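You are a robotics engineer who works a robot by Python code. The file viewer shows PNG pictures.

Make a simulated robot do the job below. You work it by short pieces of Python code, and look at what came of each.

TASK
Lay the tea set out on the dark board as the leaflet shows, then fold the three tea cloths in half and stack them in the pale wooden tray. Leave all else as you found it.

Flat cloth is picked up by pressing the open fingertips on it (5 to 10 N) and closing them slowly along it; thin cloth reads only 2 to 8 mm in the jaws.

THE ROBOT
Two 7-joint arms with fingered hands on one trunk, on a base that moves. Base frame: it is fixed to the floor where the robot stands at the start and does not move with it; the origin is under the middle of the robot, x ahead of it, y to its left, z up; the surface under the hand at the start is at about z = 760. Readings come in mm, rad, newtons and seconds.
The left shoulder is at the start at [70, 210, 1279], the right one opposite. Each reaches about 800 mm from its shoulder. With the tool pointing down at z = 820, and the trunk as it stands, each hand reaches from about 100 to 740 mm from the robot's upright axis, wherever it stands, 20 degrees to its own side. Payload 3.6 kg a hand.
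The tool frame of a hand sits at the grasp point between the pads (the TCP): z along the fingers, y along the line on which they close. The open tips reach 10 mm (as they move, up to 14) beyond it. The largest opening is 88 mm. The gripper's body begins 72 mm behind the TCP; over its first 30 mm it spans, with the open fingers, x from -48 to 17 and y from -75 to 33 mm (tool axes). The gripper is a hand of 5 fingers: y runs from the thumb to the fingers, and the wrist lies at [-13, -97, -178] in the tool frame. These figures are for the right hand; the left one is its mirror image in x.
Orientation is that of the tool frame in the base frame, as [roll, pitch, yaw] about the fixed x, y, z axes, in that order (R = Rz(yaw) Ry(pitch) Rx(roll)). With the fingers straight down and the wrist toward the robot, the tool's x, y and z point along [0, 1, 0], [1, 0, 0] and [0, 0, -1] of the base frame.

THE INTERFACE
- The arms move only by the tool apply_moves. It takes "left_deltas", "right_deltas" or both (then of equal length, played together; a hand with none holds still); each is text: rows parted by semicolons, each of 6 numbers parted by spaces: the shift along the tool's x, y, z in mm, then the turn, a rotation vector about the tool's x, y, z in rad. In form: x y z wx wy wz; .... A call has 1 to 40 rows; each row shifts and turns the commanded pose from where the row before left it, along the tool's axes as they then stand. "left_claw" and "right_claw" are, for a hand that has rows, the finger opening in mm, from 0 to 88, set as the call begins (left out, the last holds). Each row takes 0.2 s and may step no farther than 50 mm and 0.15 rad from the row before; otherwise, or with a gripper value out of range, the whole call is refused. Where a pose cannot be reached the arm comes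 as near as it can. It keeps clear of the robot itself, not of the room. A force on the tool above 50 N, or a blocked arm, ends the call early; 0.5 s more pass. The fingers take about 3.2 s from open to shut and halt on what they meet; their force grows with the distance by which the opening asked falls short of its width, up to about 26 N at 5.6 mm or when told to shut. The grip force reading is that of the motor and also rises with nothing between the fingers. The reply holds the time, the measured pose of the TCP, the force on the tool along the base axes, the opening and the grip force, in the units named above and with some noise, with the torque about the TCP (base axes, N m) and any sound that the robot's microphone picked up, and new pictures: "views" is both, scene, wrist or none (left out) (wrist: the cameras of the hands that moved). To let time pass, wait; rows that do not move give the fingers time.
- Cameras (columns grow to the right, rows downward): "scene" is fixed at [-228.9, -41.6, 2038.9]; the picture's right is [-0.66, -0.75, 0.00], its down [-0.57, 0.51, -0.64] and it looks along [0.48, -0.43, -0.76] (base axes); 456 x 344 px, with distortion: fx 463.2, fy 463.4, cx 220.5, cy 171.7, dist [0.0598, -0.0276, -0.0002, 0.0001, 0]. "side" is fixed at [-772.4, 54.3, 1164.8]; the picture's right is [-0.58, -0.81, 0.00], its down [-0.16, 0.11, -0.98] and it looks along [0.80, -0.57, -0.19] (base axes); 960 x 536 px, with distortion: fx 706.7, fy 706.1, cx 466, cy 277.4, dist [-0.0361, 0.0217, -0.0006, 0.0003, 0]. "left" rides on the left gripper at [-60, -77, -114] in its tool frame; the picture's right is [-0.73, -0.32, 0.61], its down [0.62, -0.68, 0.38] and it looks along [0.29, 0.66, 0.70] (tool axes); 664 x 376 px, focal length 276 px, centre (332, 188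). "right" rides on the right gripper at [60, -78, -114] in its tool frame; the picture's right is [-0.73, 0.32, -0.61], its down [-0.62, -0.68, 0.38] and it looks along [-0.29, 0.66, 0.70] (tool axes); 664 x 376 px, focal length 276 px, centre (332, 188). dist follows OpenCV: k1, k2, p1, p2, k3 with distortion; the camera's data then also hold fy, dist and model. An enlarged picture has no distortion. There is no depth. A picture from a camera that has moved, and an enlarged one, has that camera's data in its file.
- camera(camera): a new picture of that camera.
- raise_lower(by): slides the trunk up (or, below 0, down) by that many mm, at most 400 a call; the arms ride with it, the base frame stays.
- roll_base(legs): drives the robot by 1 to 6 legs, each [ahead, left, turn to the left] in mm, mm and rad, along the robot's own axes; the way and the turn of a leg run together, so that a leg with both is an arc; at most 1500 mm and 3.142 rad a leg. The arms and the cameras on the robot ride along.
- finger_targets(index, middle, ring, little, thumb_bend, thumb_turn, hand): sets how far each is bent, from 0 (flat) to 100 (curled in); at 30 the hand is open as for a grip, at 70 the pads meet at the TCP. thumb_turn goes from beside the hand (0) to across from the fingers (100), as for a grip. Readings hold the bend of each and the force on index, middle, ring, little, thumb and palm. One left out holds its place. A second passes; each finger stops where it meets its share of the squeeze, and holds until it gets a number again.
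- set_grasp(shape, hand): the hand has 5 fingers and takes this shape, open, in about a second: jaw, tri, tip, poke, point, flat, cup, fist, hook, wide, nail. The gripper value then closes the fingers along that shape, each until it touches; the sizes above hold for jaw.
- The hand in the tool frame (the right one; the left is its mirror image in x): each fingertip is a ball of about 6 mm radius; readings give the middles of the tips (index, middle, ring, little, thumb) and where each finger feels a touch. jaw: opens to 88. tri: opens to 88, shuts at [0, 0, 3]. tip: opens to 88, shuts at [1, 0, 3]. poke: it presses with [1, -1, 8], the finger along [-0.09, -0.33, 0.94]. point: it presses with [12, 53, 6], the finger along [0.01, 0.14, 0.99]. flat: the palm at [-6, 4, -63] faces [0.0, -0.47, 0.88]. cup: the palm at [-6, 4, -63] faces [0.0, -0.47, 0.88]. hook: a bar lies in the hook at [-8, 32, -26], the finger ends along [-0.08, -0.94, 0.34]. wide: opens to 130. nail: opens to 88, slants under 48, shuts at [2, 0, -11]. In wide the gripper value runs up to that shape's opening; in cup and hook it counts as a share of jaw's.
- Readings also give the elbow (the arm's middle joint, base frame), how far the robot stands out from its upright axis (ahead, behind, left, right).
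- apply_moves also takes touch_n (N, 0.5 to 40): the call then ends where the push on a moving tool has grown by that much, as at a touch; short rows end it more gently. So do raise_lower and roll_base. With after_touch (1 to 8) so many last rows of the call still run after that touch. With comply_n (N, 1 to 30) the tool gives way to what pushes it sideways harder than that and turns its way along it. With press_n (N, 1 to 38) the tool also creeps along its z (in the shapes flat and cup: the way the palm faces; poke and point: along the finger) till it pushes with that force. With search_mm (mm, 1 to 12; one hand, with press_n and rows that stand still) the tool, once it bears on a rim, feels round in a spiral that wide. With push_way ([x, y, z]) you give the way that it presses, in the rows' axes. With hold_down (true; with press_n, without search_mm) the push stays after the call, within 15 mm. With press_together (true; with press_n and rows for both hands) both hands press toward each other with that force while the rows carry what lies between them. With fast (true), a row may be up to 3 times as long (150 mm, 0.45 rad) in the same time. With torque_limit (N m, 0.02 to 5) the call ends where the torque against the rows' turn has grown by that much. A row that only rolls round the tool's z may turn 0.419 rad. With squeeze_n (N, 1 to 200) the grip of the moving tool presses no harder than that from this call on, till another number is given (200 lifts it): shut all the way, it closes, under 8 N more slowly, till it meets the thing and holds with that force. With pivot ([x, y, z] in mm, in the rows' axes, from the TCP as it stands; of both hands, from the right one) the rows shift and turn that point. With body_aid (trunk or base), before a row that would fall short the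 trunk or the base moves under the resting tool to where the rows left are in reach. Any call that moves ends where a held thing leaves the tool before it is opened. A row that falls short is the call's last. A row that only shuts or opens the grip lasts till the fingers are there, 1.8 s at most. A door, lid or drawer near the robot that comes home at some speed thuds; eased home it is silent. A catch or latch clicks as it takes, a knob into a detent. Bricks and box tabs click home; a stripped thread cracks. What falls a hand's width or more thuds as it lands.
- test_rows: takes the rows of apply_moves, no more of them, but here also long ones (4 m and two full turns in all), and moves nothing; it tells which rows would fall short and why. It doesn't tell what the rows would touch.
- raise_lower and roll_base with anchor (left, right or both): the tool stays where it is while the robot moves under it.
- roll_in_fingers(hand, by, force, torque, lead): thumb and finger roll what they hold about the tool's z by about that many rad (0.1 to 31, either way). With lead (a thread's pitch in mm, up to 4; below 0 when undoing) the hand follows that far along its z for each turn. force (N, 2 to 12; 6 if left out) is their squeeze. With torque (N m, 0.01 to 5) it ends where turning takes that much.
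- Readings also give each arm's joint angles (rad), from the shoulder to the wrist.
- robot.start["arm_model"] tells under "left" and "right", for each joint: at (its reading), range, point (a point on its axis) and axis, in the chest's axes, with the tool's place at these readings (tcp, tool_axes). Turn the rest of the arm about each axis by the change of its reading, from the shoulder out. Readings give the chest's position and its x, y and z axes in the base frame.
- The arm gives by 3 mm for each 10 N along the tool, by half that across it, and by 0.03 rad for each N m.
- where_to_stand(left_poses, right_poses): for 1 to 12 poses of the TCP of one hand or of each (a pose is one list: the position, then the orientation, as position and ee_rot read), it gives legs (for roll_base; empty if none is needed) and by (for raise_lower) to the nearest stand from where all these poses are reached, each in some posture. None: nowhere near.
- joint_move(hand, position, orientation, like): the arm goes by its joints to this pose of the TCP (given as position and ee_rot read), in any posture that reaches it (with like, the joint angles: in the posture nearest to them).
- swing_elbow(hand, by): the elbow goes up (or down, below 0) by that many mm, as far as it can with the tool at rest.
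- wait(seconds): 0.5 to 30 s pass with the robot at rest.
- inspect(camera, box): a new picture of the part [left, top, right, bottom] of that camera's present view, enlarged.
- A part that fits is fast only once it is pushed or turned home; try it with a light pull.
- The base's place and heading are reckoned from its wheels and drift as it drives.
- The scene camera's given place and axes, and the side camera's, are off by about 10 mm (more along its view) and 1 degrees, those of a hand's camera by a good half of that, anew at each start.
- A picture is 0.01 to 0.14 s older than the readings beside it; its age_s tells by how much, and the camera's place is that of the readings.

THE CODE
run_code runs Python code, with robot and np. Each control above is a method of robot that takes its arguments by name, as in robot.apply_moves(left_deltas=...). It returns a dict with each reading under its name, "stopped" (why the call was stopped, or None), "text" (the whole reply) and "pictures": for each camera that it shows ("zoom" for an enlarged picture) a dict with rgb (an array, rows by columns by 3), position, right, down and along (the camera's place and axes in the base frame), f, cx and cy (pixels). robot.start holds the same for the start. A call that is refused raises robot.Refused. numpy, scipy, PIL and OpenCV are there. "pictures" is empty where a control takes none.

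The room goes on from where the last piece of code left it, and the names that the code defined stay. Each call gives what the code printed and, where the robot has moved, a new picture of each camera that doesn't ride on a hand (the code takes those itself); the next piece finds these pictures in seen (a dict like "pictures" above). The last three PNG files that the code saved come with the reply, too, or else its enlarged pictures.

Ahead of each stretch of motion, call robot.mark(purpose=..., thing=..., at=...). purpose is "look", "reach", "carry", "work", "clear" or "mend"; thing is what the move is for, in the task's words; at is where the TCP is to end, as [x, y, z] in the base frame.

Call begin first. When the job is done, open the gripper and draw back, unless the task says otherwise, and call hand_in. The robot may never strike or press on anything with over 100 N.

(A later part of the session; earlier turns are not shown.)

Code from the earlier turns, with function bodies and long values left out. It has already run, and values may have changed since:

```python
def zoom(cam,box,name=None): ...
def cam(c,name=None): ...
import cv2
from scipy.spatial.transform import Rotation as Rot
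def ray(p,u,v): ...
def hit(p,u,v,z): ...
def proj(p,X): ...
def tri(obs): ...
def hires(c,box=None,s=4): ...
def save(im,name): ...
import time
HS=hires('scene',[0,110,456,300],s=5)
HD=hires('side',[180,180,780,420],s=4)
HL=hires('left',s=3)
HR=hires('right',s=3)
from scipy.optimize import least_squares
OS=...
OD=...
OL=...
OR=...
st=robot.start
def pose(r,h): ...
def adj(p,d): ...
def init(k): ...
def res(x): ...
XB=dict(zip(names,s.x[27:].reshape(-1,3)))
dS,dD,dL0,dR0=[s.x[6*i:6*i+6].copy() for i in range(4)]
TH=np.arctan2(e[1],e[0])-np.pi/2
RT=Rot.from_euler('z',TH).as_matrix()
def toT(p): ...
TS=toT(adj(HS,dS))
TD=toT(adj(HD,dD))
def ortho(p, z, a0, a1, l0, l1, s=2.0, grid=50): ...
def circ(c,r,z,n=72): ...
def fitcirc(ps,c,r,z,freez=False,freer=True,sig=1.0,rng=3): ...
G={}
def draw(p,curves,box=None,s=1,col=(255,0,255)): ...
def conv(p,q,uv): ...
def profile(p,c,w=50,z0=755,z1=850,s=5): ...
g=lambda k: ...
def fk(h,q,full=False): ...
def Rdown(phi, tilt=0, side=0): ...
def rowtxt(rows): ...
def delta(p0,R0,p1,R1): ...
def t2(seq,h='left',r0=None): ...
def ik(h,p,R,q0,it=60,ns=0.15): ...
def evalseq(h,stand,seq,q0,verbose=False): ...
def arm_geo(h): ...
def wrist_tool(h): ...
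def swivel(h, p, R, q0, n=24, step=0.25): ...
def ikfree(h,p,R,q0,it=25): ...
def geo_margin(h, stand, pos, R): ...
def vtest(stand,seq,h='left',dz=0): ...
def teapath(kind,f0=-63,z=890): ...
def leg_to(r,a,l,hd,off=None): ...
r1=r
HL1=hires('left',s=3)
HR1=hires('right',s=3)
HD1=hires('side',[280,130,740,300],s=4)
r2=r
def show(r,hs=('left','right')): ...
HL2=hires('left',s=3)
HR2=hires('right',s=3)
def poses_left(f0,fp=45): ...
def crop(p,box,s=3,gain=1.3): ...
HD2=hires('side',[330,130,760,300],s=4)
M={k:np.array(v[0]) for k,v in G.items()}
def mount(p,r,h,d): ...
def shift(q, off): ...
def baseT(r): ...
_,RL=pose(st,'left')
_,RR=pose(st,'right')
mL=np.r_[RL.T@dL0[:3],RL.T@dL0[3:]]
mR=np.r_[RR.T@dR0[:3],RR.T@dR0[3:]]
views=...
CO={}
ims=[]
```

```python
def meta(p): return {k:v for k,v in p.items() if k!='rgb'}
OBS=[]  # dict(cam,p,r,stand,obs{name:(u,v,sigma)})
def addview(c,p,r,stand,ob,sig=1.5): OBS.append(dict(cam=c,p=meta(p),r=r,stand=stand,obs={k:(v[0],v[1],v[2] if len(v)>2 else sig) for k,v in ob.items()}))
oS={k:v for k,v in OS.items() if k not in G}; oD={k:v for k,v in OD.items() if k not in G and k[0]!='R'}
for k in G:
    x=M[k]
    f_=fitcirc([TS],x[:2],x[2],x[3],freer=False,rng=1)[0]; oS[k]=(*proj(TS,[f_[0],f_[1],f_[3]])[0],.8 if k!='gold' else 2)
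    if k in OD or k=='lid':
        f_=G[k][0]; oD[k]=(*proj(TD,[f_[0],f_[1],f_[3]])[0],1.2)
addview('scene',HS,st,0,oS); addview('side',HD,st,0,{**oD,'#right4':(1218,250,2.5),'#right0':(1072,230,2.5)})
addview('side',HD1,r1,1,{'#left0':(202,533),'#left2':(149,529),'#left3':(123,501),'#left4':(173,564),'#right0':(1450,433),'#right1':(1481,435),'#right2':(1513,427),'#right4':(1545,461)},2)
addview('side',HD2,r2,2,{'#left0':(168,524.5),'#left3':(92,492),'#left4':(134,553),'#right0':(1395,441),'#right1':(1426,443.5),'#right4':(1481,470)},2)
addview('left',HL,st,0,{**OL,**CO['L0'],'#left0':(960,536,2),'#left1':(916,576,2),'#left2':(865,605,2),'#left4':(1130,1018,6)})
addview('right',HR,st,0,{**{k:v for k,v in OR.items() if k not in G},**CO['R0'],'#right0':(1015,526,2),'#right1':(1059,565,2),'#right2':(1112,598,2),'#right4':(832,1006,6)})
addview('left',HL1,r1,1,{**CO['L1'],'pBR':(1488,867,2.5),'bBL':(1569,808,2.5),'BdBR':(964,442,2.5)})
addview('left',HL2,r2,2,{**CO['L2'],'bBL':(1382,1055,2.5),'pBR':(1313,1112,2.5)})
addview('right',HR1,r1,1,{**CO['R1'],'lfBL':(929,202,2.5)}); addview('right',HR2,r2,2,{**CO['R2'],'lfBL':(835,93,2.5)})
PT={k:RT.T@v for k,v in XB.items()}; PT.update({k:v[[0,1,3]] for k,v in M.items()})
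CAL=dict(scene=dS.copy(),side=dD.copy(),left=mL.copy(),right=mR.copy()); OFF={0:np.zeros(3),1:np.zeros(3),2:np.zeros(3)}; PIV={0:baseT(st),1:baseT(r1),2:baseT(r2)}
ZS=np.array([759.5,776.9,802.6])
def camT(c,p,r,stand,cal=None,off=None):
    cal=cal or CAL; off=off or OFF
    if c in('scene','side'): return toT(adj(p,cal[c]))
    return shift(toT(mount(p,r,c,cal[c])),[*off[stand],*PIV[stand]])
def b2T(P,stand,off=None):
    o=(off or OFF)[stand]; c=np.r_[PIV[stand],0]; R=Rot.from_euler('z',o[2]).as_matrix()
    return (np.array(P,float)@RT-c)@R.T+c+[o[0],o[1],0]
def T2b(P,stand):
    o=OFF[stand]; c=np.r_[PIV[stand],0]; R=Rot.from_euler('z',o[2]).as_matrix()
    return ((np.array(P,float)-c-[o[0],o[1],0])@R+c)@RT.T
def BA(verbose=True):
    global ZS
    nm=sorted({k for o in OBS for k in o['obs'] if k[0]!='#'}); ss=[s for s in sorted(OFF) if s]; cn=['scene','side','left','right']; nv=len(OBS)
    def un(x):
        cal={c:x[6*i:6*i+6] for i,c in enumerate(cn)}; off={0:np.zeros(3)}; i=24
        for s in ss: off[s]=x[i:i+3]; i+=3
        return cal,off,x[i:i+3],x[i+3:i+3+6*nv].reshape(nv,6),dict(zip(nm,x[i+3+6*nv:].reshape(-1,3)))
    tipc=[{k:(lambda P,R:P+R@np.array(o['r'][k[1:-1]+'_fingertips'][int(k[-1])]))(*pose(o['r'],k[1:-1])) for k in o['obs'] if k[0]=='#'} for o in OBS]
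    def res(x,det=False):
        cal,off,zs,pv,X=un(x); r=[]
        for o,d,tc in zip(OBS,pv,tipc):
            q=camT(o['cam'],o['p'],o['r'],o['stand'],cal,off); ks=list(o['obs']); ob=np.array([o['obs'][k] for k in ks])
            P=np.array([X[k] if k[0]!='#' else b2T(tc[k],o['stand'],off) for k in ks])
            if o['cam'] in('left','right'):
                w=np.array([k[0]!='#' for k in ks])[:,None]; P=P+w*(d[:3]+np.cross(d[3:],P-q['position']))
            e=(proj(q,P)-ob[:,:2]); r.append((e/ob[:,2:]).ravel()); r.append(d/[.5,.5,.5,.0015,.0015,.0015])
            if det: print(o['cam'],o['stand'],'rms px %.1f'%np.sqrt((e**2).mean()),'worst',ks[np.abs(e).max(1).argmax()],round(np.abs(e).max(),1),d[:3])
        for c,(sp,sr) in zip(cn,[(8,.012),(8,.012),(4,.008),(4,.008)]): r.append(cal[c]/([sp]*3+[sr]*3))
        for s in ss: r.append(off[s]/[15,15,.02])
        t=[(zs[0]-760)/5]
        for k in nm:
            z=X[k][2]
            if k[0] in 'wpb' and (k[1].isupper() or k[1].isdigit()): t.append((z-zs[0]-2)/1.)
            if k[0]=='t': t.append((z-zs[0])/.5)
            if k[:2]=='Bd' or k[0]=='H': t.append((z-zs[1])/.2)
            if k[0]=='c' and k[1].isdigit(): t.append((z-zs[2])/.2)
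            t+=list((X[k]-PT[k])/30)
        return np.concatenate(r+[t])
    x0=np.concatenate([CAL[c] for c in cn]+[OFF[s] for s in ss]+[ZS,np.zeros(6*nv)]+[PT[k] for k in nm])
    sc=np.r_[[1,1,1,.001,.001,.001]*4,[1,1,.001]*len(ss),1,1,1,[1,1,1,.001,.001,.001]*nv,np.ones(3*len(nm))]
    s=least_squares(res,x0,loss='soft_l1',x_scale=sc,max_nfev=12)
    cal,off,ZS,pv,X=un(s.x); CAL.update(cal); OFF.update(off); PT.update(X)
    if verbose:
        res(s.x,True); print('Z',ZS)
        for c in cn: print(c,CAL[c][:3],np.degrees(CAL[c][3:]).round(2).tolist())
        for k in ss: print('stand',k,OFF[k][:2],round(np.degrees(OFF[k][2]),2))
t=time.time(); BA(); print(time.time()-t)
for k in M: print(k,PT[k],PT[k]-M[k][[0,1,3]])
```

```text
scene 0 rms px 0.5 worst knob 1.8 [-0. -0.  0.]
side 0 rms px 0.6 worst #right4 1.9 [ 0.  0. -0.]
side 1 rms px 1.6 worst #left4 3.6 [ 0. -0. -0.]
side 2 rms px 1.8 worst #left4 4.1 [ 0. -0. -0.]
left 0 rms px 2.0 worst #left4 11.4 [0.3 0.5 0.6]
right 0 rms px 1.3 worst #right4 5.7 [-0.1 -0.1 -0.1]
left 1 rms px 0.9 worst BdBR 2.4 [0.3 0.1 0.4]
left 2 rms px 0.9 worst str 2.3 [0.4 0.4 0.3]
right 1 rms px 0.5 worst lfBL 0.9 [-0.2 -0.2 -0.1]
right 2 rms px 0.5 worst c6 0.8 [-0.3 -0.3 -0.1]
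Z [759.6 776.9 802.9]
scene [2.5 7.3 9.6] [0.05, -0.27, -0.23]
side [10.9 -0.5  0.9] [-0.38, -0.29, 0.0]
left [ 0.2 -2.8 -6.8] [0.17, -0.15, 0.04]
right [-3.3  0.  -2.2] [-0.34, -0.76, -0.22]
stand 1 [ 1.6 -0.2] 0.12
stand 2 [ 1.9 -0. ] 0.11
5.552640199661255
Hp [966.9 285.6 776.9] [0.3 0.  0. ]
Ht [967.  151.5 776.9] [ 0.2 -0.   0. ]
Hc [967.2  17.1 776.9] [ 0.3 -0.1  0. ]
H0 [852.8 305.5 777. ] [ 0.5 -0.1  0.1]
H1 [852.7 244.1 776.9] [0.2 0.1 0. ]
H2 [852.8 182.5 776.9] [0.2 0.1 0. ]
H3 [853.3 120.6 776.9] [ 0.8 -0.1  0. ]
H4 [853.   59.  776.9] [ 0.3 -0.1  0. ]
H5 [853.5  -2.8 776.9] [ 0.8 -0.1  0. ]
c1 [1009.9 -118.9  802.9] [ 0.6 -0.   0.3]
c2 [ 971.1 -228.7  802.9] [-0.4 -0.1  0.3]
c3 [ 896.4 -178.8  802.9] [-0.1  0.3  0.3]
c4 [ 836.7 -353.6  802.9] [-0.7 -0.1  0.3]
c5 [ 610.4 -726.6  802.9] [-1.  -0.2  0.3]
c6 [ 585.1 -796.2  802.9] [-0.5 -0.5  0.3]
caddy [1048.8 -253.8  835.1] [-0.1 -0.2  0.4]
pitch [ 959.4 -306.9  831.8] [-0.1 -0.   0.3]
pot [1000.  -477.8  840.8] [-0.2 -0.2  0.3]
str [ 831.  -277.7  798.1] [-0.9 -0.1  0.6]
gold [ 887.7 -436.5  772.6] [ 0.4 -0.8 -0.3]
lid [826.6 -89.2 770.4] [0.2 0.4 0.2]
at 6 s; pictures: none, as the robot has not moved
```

```python
cur=r2; STAND=2
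def vtest(stand,seq,h='left',dz=0,n=330):
    a,l,hd=stand; Rb=Rot.from_euler('z',hd,degrees=True).as_matrix(); s2=[]
    x,y,th=cur['robot x, y, heading']; Rc=Rot.from_euler('z',th).as_matrix()
    for pos,phi in seq:
        RR=Rdown(phi) if np.isscalar(phi) else phi
        s2.append((Rc@Rb.T@(np.array(pos,float)-[a,l,dz])+[x,y,0],Rc@Rb.T@RR))
    return t2(s2,h,cur)[:n]
sP=[((841,-182,916),0),((960,-307,880),-45),((960,-307,815),-45),((960,-307,900),-45),((950,0,900),0),((967,286,860),45),((967,286,825),45),((967,286,880),45),((1049,-254,880),-20),((1049,-254,820),-20),((1049,-254,880),-20),((967,17,870),-20),((967,17,830),-20),((967,17,880),-20)]
for s_ in [(280,-130,-50),(280,-150,-55),(280,-170,-60),(280,-140,-60),(280,-150,-68)]:
  for dz in (-70,-110):
    rr=[]
    for sq in (sP,[((967,17,880),-20),((1000,-478,880),-63)]+teapath(1),[((967,17,880),-20),((1000,-478,880),-63)]+teapath(2)):
        tx=vtest(s_,sq,dz=dz); rr.append('ok' if tx.startswith('every') else tx[28:130])
    print(s_,dz,rr)
```

```text
(280, -130, -50) -70 ['ok', 'row 2, 3, 4, 10 (row 2: the arm is stretched; short by 5.0 mm and 0.0 rad; another posture of the arm ', 'row 2, 3, 4 (row 2: the arm is stretched; short by 5.0 mm and 0.0 rad; another posture of the arm reac']
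(280, -130, -50) -110 ['row 1 (row 1: joint 3, 6 at its end (1 is at the shoulder); short by 13.0 mm and 0.017 rad; another po', 'row 3, 4 (row 3: the arm is stretched; short by 55.0 mm and 0.0 rad; another posture of the arm reache', 'row 3, 4 (row 3: the arm is stretched; short by 55.0 mm and 0.0 rad; another posture of the arm reache']
(280, -150, -55) -70 ['ok', 'row 3 (row 3: the arm is stretched; short by 18.0 mm and 0.0 rad; another posture of the arm reaches t', 'row 3 (row 3: the arm is stretched; short by 18.0 mm and 0.0 rad; another posture of the arm reaches t']
(280, -150, -55) -110 ['row 1 (row 1: joint 3, 6 at its end (1 is at the shoulder); short by 104.0 mm and 0.192 rad; another p', 'ok', 'row 6 (row 6: joint 6 at its end (1 is at the shoulder); short by 9.0 mm and 0.052 rad; another postur']
(280, -170, -60) -70 ['row 1 (row 1: joint 3, 6 at its end (1 is at the shoulder); short by 152.0 mm and 0.262 rad; another p', 'ok', 'ok']
(280, -170, -60) -110 ['row 1, 2 (row 1: joint 3, 4, 6 at its end (1 is at the shoulder); short by 188.0 mm and 0.349 rad; ano', 'ok', 'ok']
(280, -140, -60) -70 ['ok', 'ok', 'ok']
(280, -140, -60) -110 ['row 1 (row 1: joint 3, 6 at its end (1 is at the shoulder); short by 146.0 mm and 0.279 rad; another p', 'ok', 'ok']
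(280, -150, -68) -70 ['row 1 (row 1: joint 3, 6 at its end (1 is at the shoulder); short by 293.0 mm and 0.524 rad; another p', 'ok', 'ok']
(280, -150, -68) -110 ['row 1, 2 (row 1: joint 3, 6 at its end (1 is at the shoulder); short by 303.0 mm and 0.541 rad; anothe', 'row 1 (row 1: joint 4 at its end (1 is at the shoulder); short by 489.0 mm and 0.454 rad; another post', 'row 1 (row 1: joint 4 at its end (1 is at the shoulder); short by 489.0 mm and 0.454 rad; another post']
at 6 s; pictures: scene, side
```

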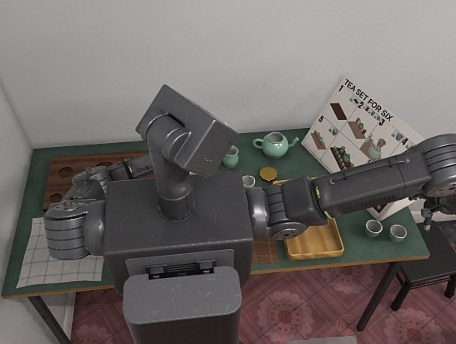

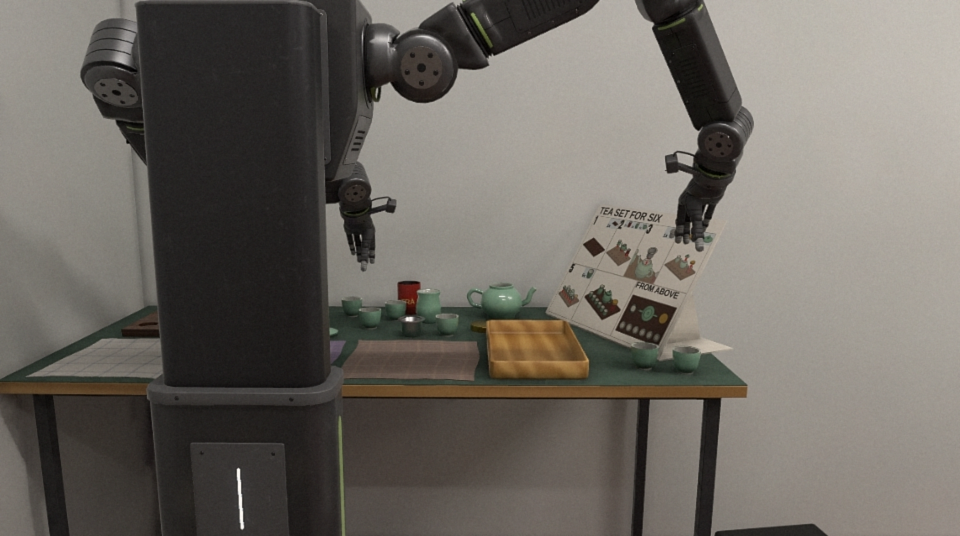

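```python
from scipy.interpolate import PchipInterpolator
from scipy.spatial.transform import Slerp
def Rst(): return Rot.from_euler('z',OFF[STAND][2]).as_matrix()@RT.T
def poseT(h,r=None):
    p,R=pose(r or cur,h); return b2T(p,STAND),Rst()@R
def phi_of(R): return np.degrees(np.arctan2(R[1,1],R[0,1]))
def asR(f): return Rdown(f) if np.isscalar(f) else np.array(f)
def dense(h,wps,blend=30,start=None):
    p0,R0=start or poseT(h); P=[p0]+[np.array(w[0],float) for w in wps]; Rs=[R0]+[asR(w[1]) for w in wps]
    seg=[max(np.linalg.norm(P[i+1]-P[i]),300*Rot.from_matrix(Rs[i].T@Rs[i+1]).magnitude(),1e-3) for i in range(len(wps))]
    s=np.r_[0,np.cumsum(seg)]; n=max(20,int(s[-1])); u=np.linspace(0,s[-1],n)
    X=np.stack([np.interp(u,s,np.array(P)[:,k]) for k in range(3)],1)
    Q=Slerp(s,Rot.from_matrix(np.array(Rs)))(u).as_quat()
    for i in range(1,n):
        if Q[i]@Q[i-1]<0: Q[i]=-Q[i]
    Y=np.hstack([X,Q]); k=int(min(blend/(s[-1]/n),n-2))
    if k>1 and len(wps)>1:
        Yp=np.vstack([2*Y[0]-Y[k:0:-1],Y,2*Y[-1]-Y[-2:-k-2:-1]]); w=np.hanning(2*k+3)[1:-1]; w/=w.sum()
        Y=np.stack([np.convolve(Yp[:,j],w,'valid') for j in range(7)],1)
    return Y[:,:3],Rot.from_quat(Y[:,3:])
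def plan(h,wps,step=40,rstep=.12,blend=30,n=None,start=None,ease=True):
    X,Q=dense(h,wps,blend,start)
    c=np.r_[0,np.cumsum(np.maximum(np.linalg.norm(np.diff(X,axis=0),axis=1)/step,(Q[:-1].inv()*Q[1:]).magnitude()/rstep)+1e-9)]
    if n is None: n=max(1,int(np.ceil(c[-1]+(1.6 if ease and c[-1]>1.5 else 0))))
    w=np.ones(n)
    if ease and n>=4: w[0]=.45; w[-1]=.35; w[-2]=.75; w[1]=.85
    u=np.r_[0,np.cumsum(w)]/w.sum()*c[-1]
    Xs=np.stack([np.interp(u,c,X[:,k]) for k in range(3)],1); Rs=Slerp(c,Q)(np.clip(u,0,c[-1])).as_matrix()
    return [delta(Xs[i],Rs[i],Xs[i+1],Rs[i+1]) for i in range(n)]
def show(r,hs=('left','right')):
    x,y,th=r['robot x, y, heading']; print('t',r['time_s'],'stopped',r['stopped'],'base',b2T([x,y,0],STAND)[:2],round(np.degrees(th-TH),1),'chest z',r['chest position'][2])
    for h in hs:
        p,R=poseT(h,r)
        print(' ',h,p,'phi %.1f'%phi_of(R),'z',R[:2,2].round(3).tolist(),'F',RT.T@np.array(r[h+'_force']),'w',r[h+'_grip_width'],'gf',r[h+'_gripper_force'],'ff',r[h+'_finger forces'],'elbow',b2T(r[h+'_elbow'],STAND),'q',np.round(r[h+'_joint angles'],2).tolist())
    std=[h+'_'+k for h in('left','right') for k in('position','ee_rot','force:','torque','grip_width','gripper_force','shape','bend','finger forces','fingertips','joint angles','elbow')]
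    for ln in r['text'].split('\n'):
        if not ln.startswith(tuple(std)+('time_s','trunk tr','robot x','stands out','chest','stops so far')): print('  >',ln)
def tips(h,r=None): return np.array((r or cur)[h+'_fingertips'])
def do(r,hs=('left',)):
    global cur
    cur=r; show(r,hs); return r
def go(h,wps,claw=None,test=True,hold=0,pk={},**kw):
    rows=plan(h,wps,**pk)+[np.zeros(6)]*hold; assert len(rows)<=40,len(rows)
    a={h+'_deltas':rowtxt(rows)}
    if test:
        tx=robot.test_rows(**a)['text']
        if not tx.startswith('every'): print('NOT RUN:',tx.split('\n')[0]); raise RuntimeError('reach')
    if claw is not None: a[h+'_claw']=claw
    return do(robot.apply_moves(**a,**kw),(h,))
def mark(purpose,thing,at): robot.mark(purpose=purpose,thing=thing,at=[round(float(v),1) for v in T2b(at,STAND)])
def newstand(r):
    global STAND
    s=max(OFF)+1; piv=baseT(r); o=OFF[STAND]
    moved=b2T(RT@np.r_[piv,0],STAND)[:2]-piv
    OFF[s]=np.r_[moved,o[2]]; PIV[s]=piv; STAND=s
mark('reach','pitcher',(890,-250,915))
go('left',[((890,-250,915),-35)],claw=72)
leg=leg_to(cur,280,-160,-60); print(leg)
r=robot.roll_base(legs=[leg],anchor='left'); newstand(r); do(r,('left','right'))
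```

```text
t 9.1 stopped None base [ 293.  -119.1] 0.2 chest z 1278.8
  left [ 888.5 -248.6  915.1] phi -35.2 z [-0.002, -0.001] F [-2.9 -1.8 -1.4] w 75.2 gf 7.6 ff [0.1, 0.1, 0.0, 0.1, 0.0, 0.0] elbow [ 641.2   48.9 1147. ] q [1.11, -0.03, -1.44, 0.98, 0.8, -0.85, 0.54]
  > left joints allow a turn about the tool's z of: [0.698, -0.873]
[11.265908160287957, -42.92747770057172, -1.0511055368444033]
t 12.2 stopped stopped in leg 1: the robot was blocked (the scanner: something stands in the base's way); the commanded pose is now the measured one base [ 295.5 -125. ] -4.4 chest z 1278.8
  left [ 888.9 -249.9  915. ] phi -35.1 z [0.001, 0.001] F [-2.2 -0.4 -1.2] w 75.2 gf 0.0 ff [0.1, 0.0, 0.0, 0.0, 0.1, 0.0] elbow [ 656.5   60.1 1142.1] q [1.1, 0.1, -1.42, 1.11, 0.74, -0.89, 0.62]
  right [ 465.5 -785.  1008.2] phi -4.1 z [-0.001, 0.002] F [-0.2  0.5  0.1] w 87.6 gf 0.1 ff [0.1, 0.0, 0.1, 0.0, 0.0, 0.0] elbow [ 305.2 -614.1 1415. ] q [0.21, 2.13, -1.49, 1.61, 0.67, 0.61, 1.04]
  > stopped in leg 1: the robot was blocked (the scanner: something stands in the base's way); the commanded pose is now the measured one
at 12 s; pictures: scene, side
```

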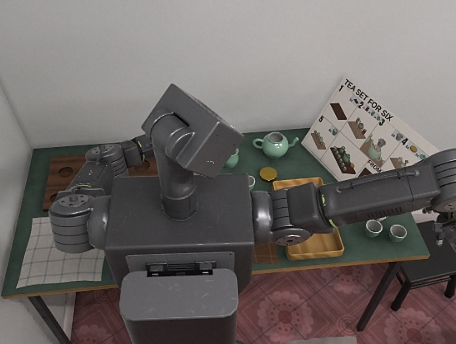

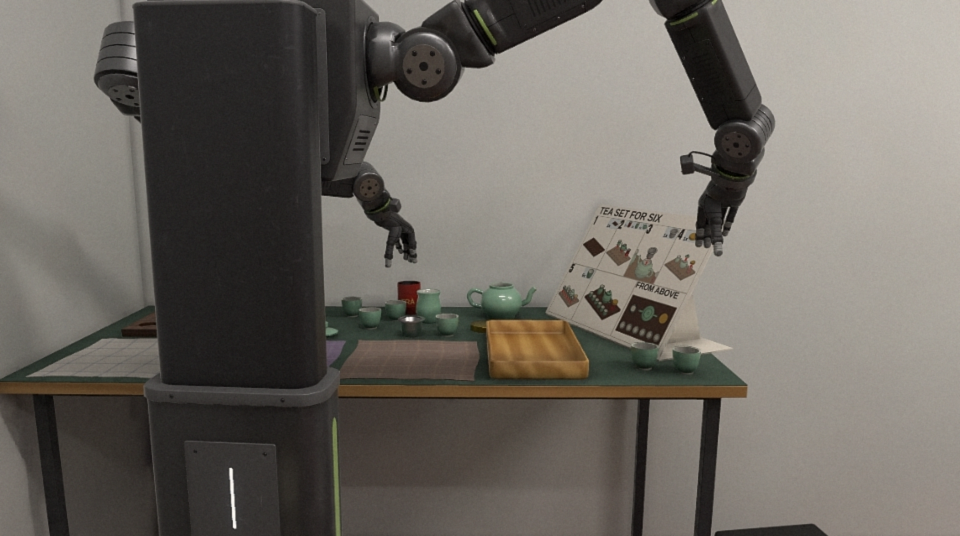

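```python
r3=cur
z=hires('scene',[205,300,281,344],s=6); zT=camT('scene',z,cur,STAND)
save(crop(z,[0,0,456,264],3,2.2),'a.png')
R3=hires('right',s=2); save(R3,'b.png')
print(cur['stands out'],cur['robot x, y, heading'],cur['chest position'])
for zz_ in (0,200,300,400): print(zz_,hit(zT,200,245,zz_)[:2]-[295.5,-125])
```

```text
[660.0, 270.0, 280.0, 710.0] [165.0, -273.1, -0.701] [165.3, -278.3, 1278.8]
0 [ 285.4 -183.3]
200 [ 212.7 -168.9]
300 [ 176.4 -161.7]
400 [ 140.  -154.4]
at 12 s; pictures: a.png, b.png
```

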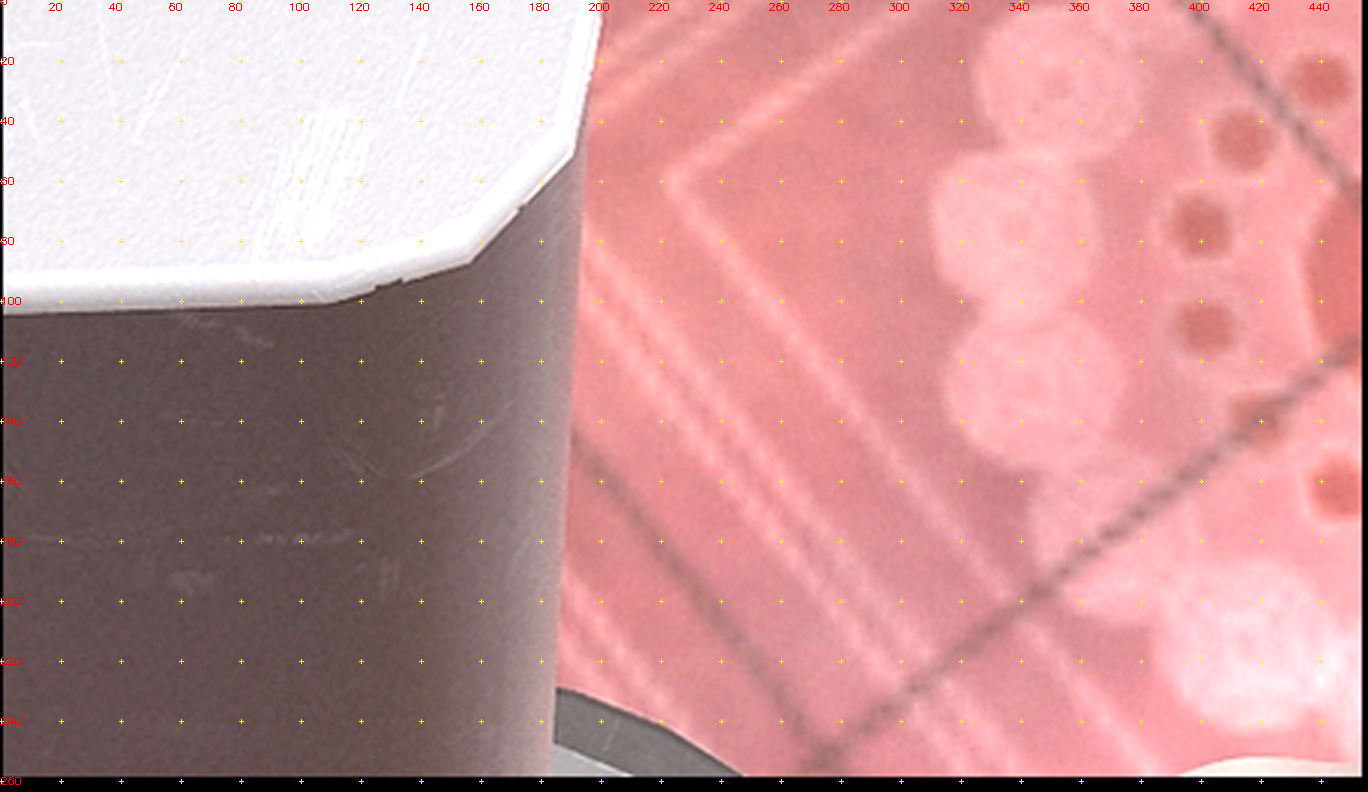

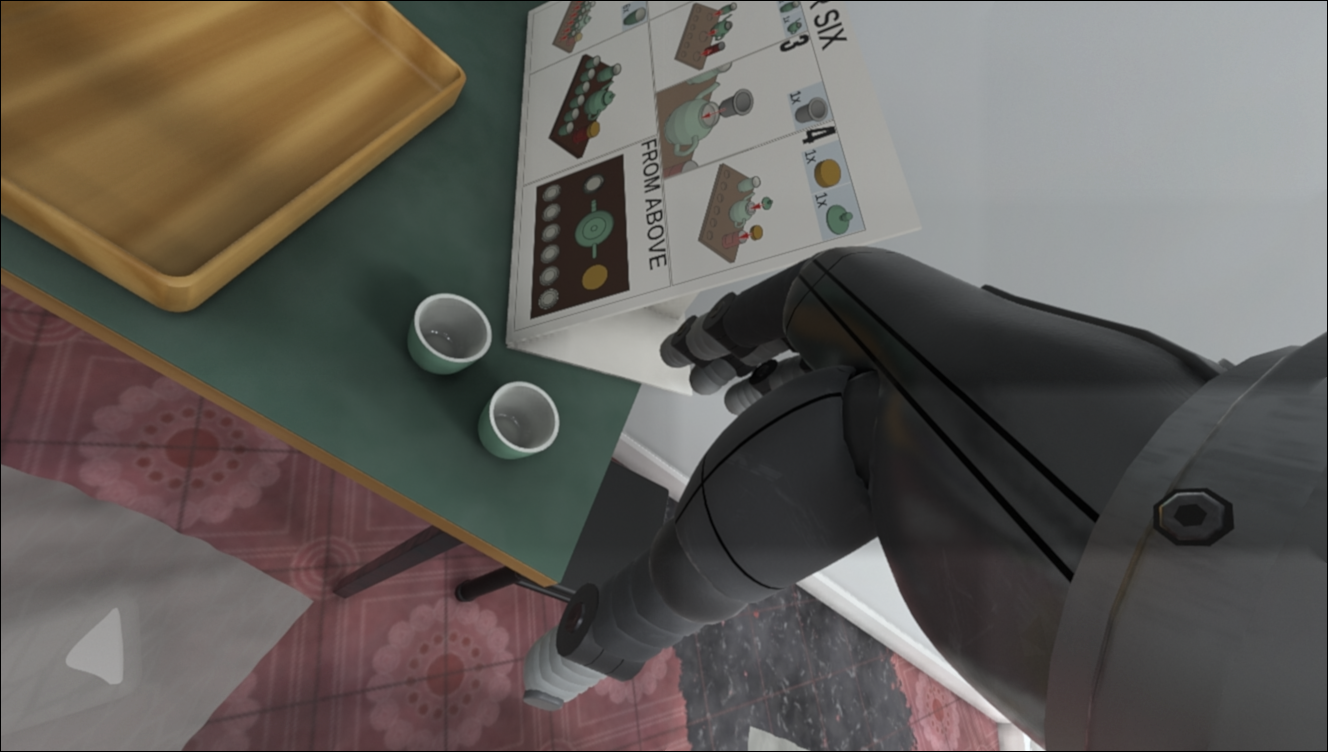

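```python
def alim(hd):
    t=np.radians(abs(hd)); return 290-106*(np.cos(t)+np.sin(t)-1)
def best(h,ps,hds,zs=(1060,1100,1140,1180,1220),ls=range(-440,101,20)):
    out=[]
    for hd in hds:
        for l in ls:
            for zc in zs:
                s_=(int(alim(hd)),l,hd,zc); mm=[geo_margin(h,s_,p_,asR(f)) for p_,f in ps]
                out.append((round(float(min(m[0] for m in mm)),2),s_,int(max(m[1] for m in mm))))
    out.sort(reverse=True); return out
for tilt in (0,-10):
  for f0 in (-63,-70):
    pk=[((1000,-478,792),Rdown(f0,tilt)),((1000,-478,880),Rdown(f0,tilt))]; pl=[((967,151,800),Rdown(f0+180,tilt)),((967,151,850),Rdown(f0+180,tilt))]
    for hd in (-45,-60,-72,-85):
        print(tilt,f0,hd,'both',best('left',pk+pl,[hd])[:2],'place only',best('left',pl,[hd])[0])
```

```text
0 -63 -45 both [(-0.05, (246, -240, -45, 1060), 594), (-0.08, (246, -220, -45, 1100), 601)] place only (-0.01, (246, -120, -45, 1140), 583)
0 -63 -60 both [(0.05, (251, -160, -60, 1100), 582), (0.05, (251, -180, -60, 1100), 576)] place only (0.11, (251, -120, -60, 1180), 582)
0 -63 -72 both [(0.13, (262, -120, -72, 1140), 576), (0.13, (262, -140, -72, 1140), 574)] place only (0.18, (262, -80, -72, 1220), 584)
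0 -63 -85 both [(0.2, (281, -80, -85, 1180), 573), (0.2, (281, -100, -85, 1180), 578)] place only (0.22, (281, -40, -85, 1220), 575)
0 -70 -45 both [(-0.02, (246, -260, -45, 1060), 589), (-0.05, (246, -240, -45, 1060), 594)] place only (0.11, (246, -120, -45, 1180), 584)
0 -70 -60 both [(0.18, (251, -200, -60, 1140), 584), (0.15, (251, -180, -60, 1100), 582)] place only (0.21, (251, -80, -60, 1220), 579)
0 -70 -72 both [(0.25, (262, -160, -72, 1180), 582), (0.23, (262, -160, -72, 1140), 570)] place only (0.27, (262, -100, -72, 1220), 578)
0 -70 -85 both [(0.29, (281, -100, -85, 1180), 573), (0.29, (281, -120, -85, 1180), 574)] place only (0.31, (281, -80, -85, 1220), 576)
-10 -63 -45 both [(-0.08, (246, -260, -45, 1060), 600), (-0.1, (246, -280, -45, 1060), 605)] place only (0.17, (246, -100, -45, 1180), 578)
-10 -63 -60 both [(0.08, (251, -200, -60, 1060), 580), (0.06, (251, -220, -60, 1060), 581)] place only (0.28, (251, -60, -60, 1220), 572)
-10 -63 -72 both [(0.22, (262, -160, -72, 1140), 579), (0.19, (262, -140, -72, 1100), 579)] place only (0.32, (262, 20, -72, 1220), 553)
-10 -63 -85 both [(0.3, (281, -100, -85, 1180), 584), (0.29, (281, -120, -85, 1180), 580)] place only (0.36, (281, 40, -85, 1220), 545)
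-10 -70 -45 both [(-0.07, (246, -280, -45, 1060), 598), (-0.1, (246, -280, -45, 1100), 605)] place only (0.26, (246, -80, -45, 1220), 582)
-10 -70 -60 both [(0.14, (251, -220, -60, 1060), 578), (0.12, (251, -240, -60, 1060), 583)] place only (0.34, (251, -40, -60, 1220), 562)
-10 -70 -72 both [(0.28, (262, -180, -72, 1140), 577), (0.25, (262, -160, -72, 1100), 576)] place only (0.39, (262, -20, -72, 1220), 551)
-10 -70 -85 both [(0.37, (281, -120, -85, 1180), 582), (0.35, (281, -140, -85, 1180), 582)] place only (0.42, (281, 40, -85, 1220), 538)
at 12 s; pictures: none, as the robot has not moved
```

```python
sp=tri([(TS,1487,146),(TD,1418,433)]); hd_=tri([(TS,1268,160),(TD,1153,470)]); print('spout',sp,'handle',hd_)
print('spout heading',np.degrees(np.arctan2(*(sp[0]-PT['pot'])[[1,0]])),'handle',np.degrees(np.arctan2(*(hd_[0]-PT['pot'])[[1,0]])))
sP=[((960,-307,880),-45),((960,-307,815),-45),((960,-307,900),-45),((950,0,890),0),((967,286,860),45),((967,286,828),45),((967,286,880),45),((1049,-254,880),-20),((1049,-254,820),-20),((1049,-254,880),-20),((967,17,870),-20),((967,17,830),-20),((967,17,880),-20)]
sC=[((831,-278,860),-20),((831,-278,790),-20),((831,-278,900),-20),((967,151,900),10),((967,151,843),10),((967,151,900),10),((887,-436,860),-40),((887,-436,768),-40),((887,-436,880),-40),((967,17,850),0),((827,-89,785),-20),((852,305,850),30),((852,305,803),30),((852,305,860),30),((837,-354,793),-20)]
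for s_ in [(252,-170,-62),(258,-150,-72),(268,-130,-80)]:
  for dz in (-100,-135):
    rr=[]
    for sq in (sP,[((967,17,880),-20),((1000,-478,880),-65)]+teapath(1,-65,880),[((967,17,880),-20),((1000,-478,880),-65)]+teapath(2,-65,880),sC):
        tx=vtest(s_,sq,dz=dz); rr.append('ok' if tx.startswith('every') else tx[28:130])
    print(s_,dz,rr)
```

```text
spout (array([ 987.1, -555.7,  834.2]), [0.1, 0.1]) handle (array([1017.6, -400. ,  804.8]), [0.3, 0.3])
spout heading -99.4394837595862 handle 77.2722764283137
(252, -170, -62) -100 ['ok', 'ok', 'ok', 'ok']
(252, -170, -62) -135 ['ok', 'ok', 'ok', 'ok']
Traceback (most recent call last):
  File "code33", line 9, in <module>
    tx=vtest(s_,sq,dz=dz); rr.append('ok' if tx.startswith('every') else tx[28:130])
  File "code29", line 8, in vtest
    return t2(s2,h,cur)[:n]
           ~~^^^^^^^^^^
  File "code15", line 5, in t2
    return robot.test_rows(**{h+'_deltas':rowtxt(rows)})['text'].split('\n')[0]
           ~~~~~~~~~~~~~~~^^^^^^^^^^^^^^^^^^^^^^^^^^^^^^
Refused: row 15 goes too far
at 12 s; pictures: scene, side
```

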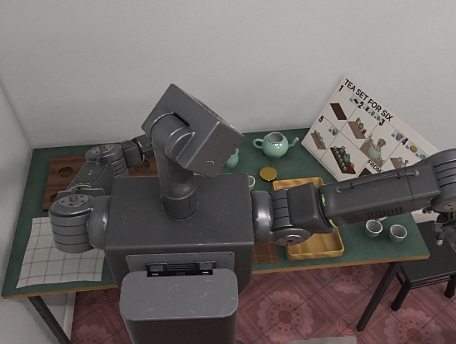

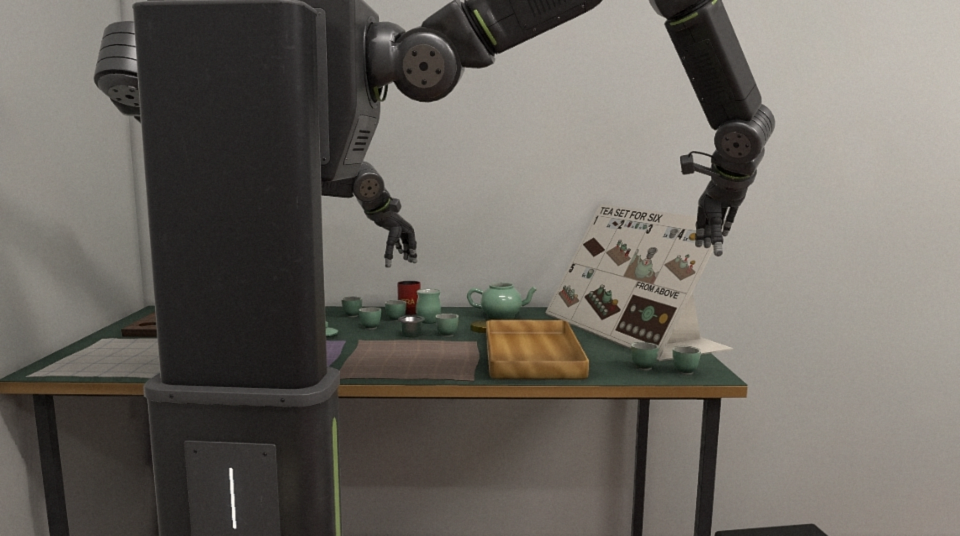

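```python
def teapath(f0=-76,f1=115,z=880,k=1):
    fr=(.14,.34,.62,.86) if k==1 else (.25,.5,.75,.92)
    mid=[(p_,f0+(f1-f0)*u) for p_,u in zip([(985,-300,z),(970,-130,z),(962,20,z),(964,110,z)],fr)]
    return [((1000,-478,792),f0),((1000,-478,z),f0)]+mid+[((967,151,z-20),f1),((967,151,800),f1)]
for s_ in [(250,-185,-62),(255,-170,-67),(258,-160,-72)]:
  for dz in (-110,-140):
    rr=[]
    for sq in (sP,[((967,17,880),-20),((1000,-478,880),-76)]+teapath(),[((967,17,880),-20),((1000,-478,880),-76)]+teapath(k=2),sC[:-1]):
        tx=vtest(s_,sq,dz=dz); rr.append('ok' if tx.startswith('every') else tx[28:110])
    print(s_,dz,rr)
```

```text
(250, -185, -62) -110 ['ok', 'row 3 (row 3: the arm is stretched; short by 8.0 mm and 0.0 rad; another posture o', 'row 3 (row 3: the arm is stretched; short by 8.0 mm and 0.0 rad; another posture o', 'ok']
(250, -185, -62) -140 ['ok', 'ok', 'ok', 'ok']
(255, -170, -67) -110 ['ok', 'ok', 'ok', 'ok']
(255, -170, -67) -140 ['ok', 'ok', 'ok', 'ok']
(258, -160, -72) -110 ['ok', 'ok', 'row 5, 6, 7, 8, 9, 10 (row 5: joint 6, 7 at its end (1 is at the shoulder); short ', 'ok']
(258, -160, -72) -140 ['ok', 'row 1, 8, 9, 10 (row 1: joint 4 at its end (1 is at the shoulder); short by 529.0 ', 'row 1, 5, 6, 7, 8, 9, 10 (row 1: joint 4 at its end (1 is at the shoulder); short ', 'row 12 (row 12: joint 2, 7 at its end (1 is at the shoulder); short by 90.0 mm and']
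at 12 s; pictures: scene, side
```

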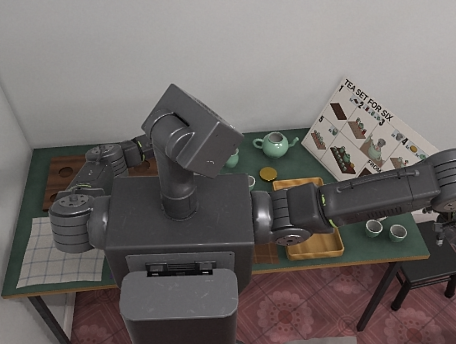

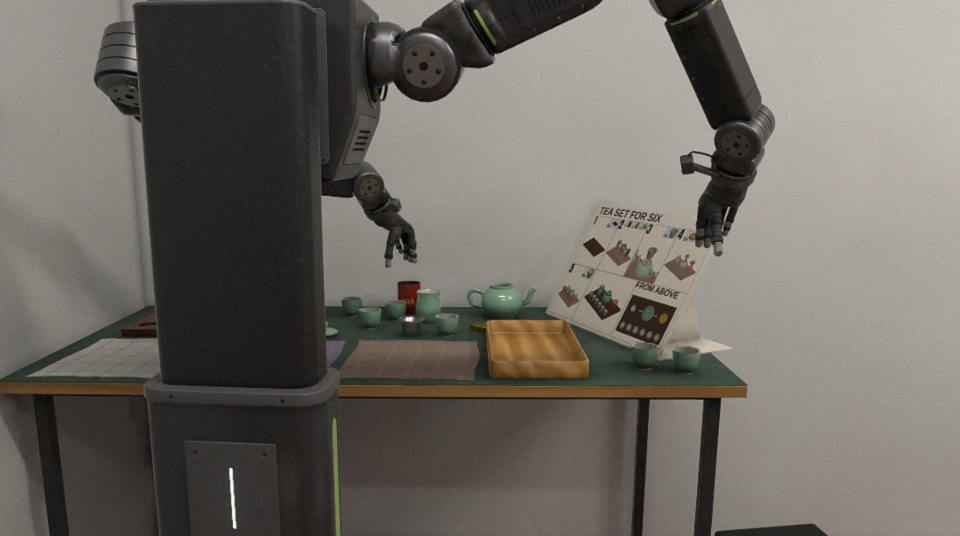

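```python
def legs_via(pts):
    x,y,th=cur['robot x, y, heading']; out=[]
    for a,l,hd in pts:
        tgt=T2b([a,l,0],STAND); th1=np.radians(hd)+TH-OFF[STAND][2]; dth=th1-th
        D=Rot.from_euler('z',-th).as_matrix()@(tgt-[x,y,0]); k=1 if abs(dth)<1e-6 else (dth/2)/np.sin(dth/2)
        v=k*Rot.from_euler('z',-dth/2).as_matrix()@D; out.append([float(v[0]),float(v[1]),float(dth)]); x,y,th=tgt[0],tgt[1],th1
    return out
legs=legs_via([(240,-145,-24),(254,-172,-66)]); print(legs)
mark('reach','pitcher',(890,-250,915))
r=robot.roll_base(legs=legs,anchor='left'); newstand(r); do(r,('left','right')); r4=r
HL4=hires('left',s=3); save(HL4['rgb'][:,700:],'a.png'); cam('right','b.png')
```

```text
[[-49.134036307993355, -33.11365584209637, -0.34466378947366716], [29.6507961735351, -9.401471957462363, -0.7330382858376185]]
t 15.7 stopped stopped in leg 1: the robot was blocked (the scanner: something stands in the base's way); the commanded pose is now the measured one base [ 296.  -128.6] -4.4 chest z 1278.8
  left [ 887.7 -252.2  915.5] phi -35.3 z [-0.0, 0.003] F [-2.5 -1.  -1.3] w 75.2 gf 0.1 ff [0.1, 0.0, 0.0, 0.0, 0.1, 0.0] elbow [ 656.9   57.9 1142. ] q [1.1, 0.1, -1.42, 1.12, 0.74, -0.89, 0.61]
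  right [ 459.1 -786.9 1008.4] phi -4.6 z [-0.001, 0.002] F [ 0.2 -0.1  0.1] w 87.6 gf 0.1 ff [0.1, 0.0, 0.0, 0.0, 0.1, 0.1] elbow [ 300.8 -614.9 1415. ] q [0.21, 2.13, -1.49, 1.61, 0.67, 0.61, 1.04]
  > stopped in leg 1: the robot was blocked (the scanner: something stands in the base's way); the commanded pose is now the measured one
at 16 s; pictures: scene, side, a.png, b.png
```

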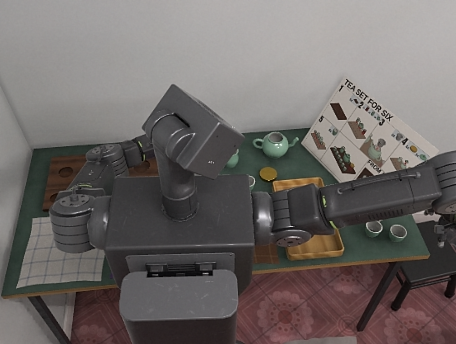

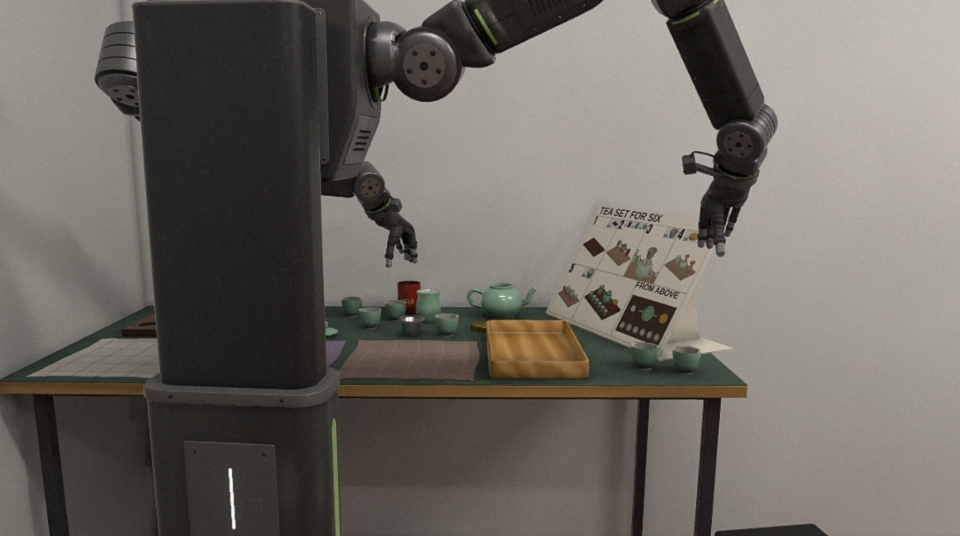

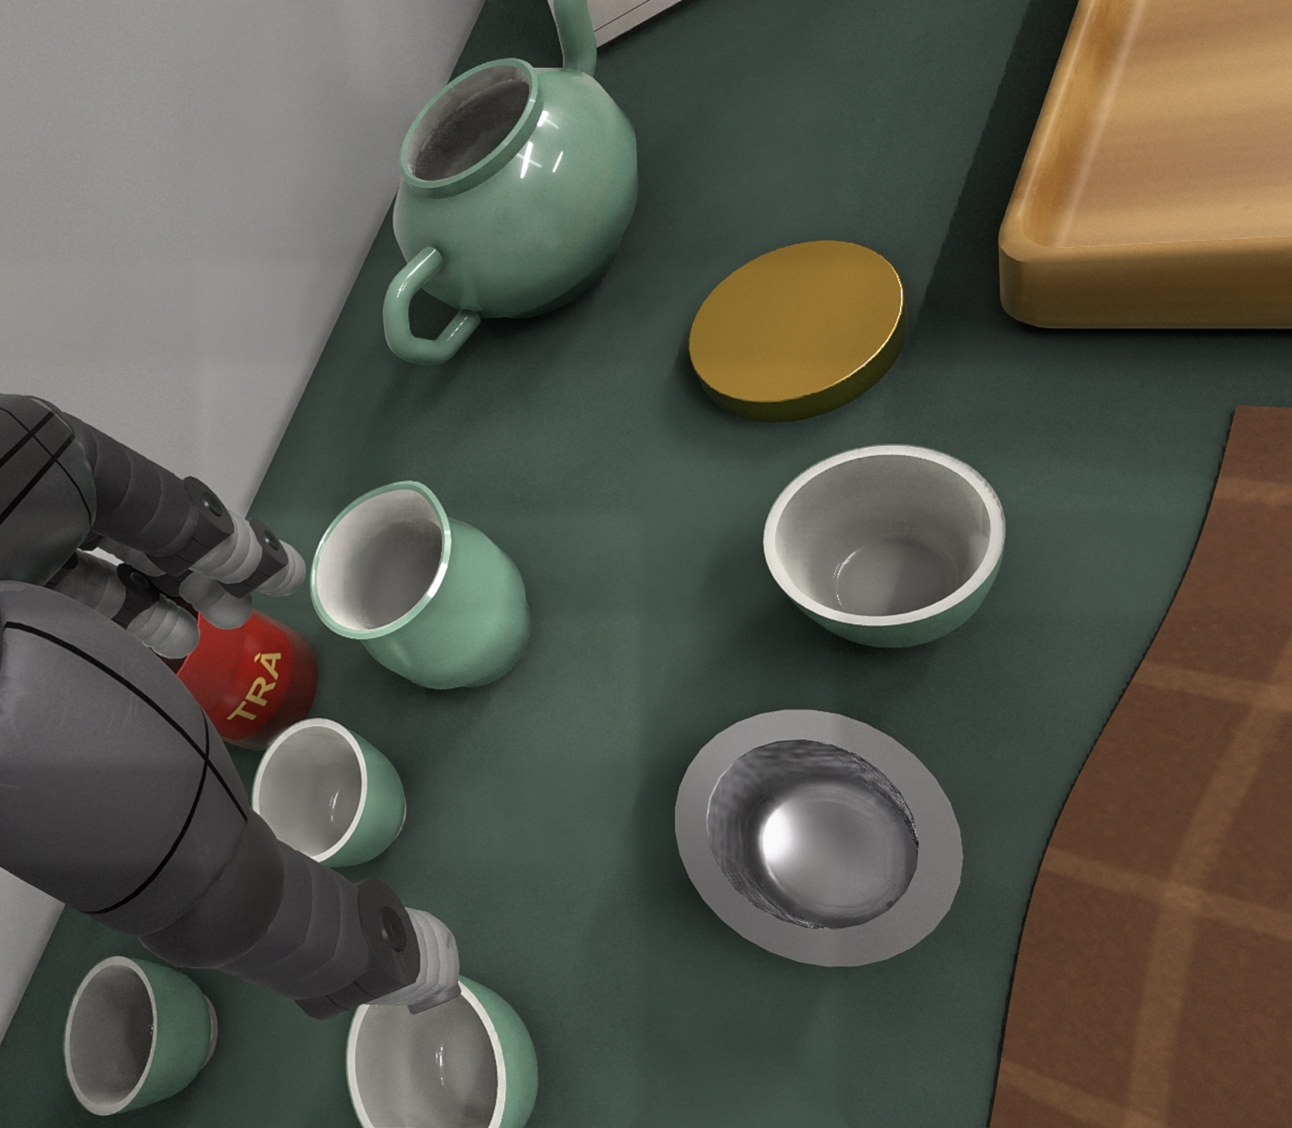

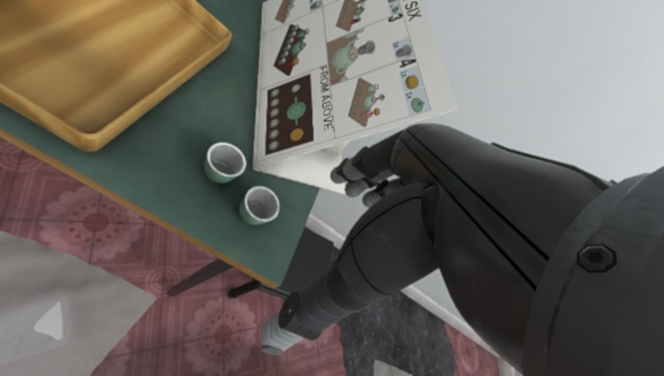

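```python
mark('look','floor beside the base',(380,-640,1005))
go('right',[((380,-640,1005),80)])
R5=hires('right',s=2); save(np.clip(R5['rgb']*1.3,0,255).astype(np.uint8),'a.png')
q=camT('right',R5,cur,STAND)
save(np.clip(ortho(q,0,-500,700,-1100,300,.8,grid=100)*1.3,0,255).astype(np.uint8),'b.png')
```

```text
t 19.8 stopped None base [ 295.8 -128.5] -4.4 chest z 1278.8
  right [ 377.9 -639.5 1005.9] phi 80.0 z [0.004, -0.004] F [ 0.7  0.2 -3.5] w 87.6 gf 0.1 ff [0.0, 0.0, 0.1, 0.0, 0.0, 0.0] elbow [ 310.6 -602.8 1440. ] q [0.13, 2.22, -1.44, 1.86, -0.09, 1.0, 0.32]
  > right joints allow a turn about the tool's z of: [1.745, -2.618]
at 20 s; pictures: scene, side, a.png, b.png
```

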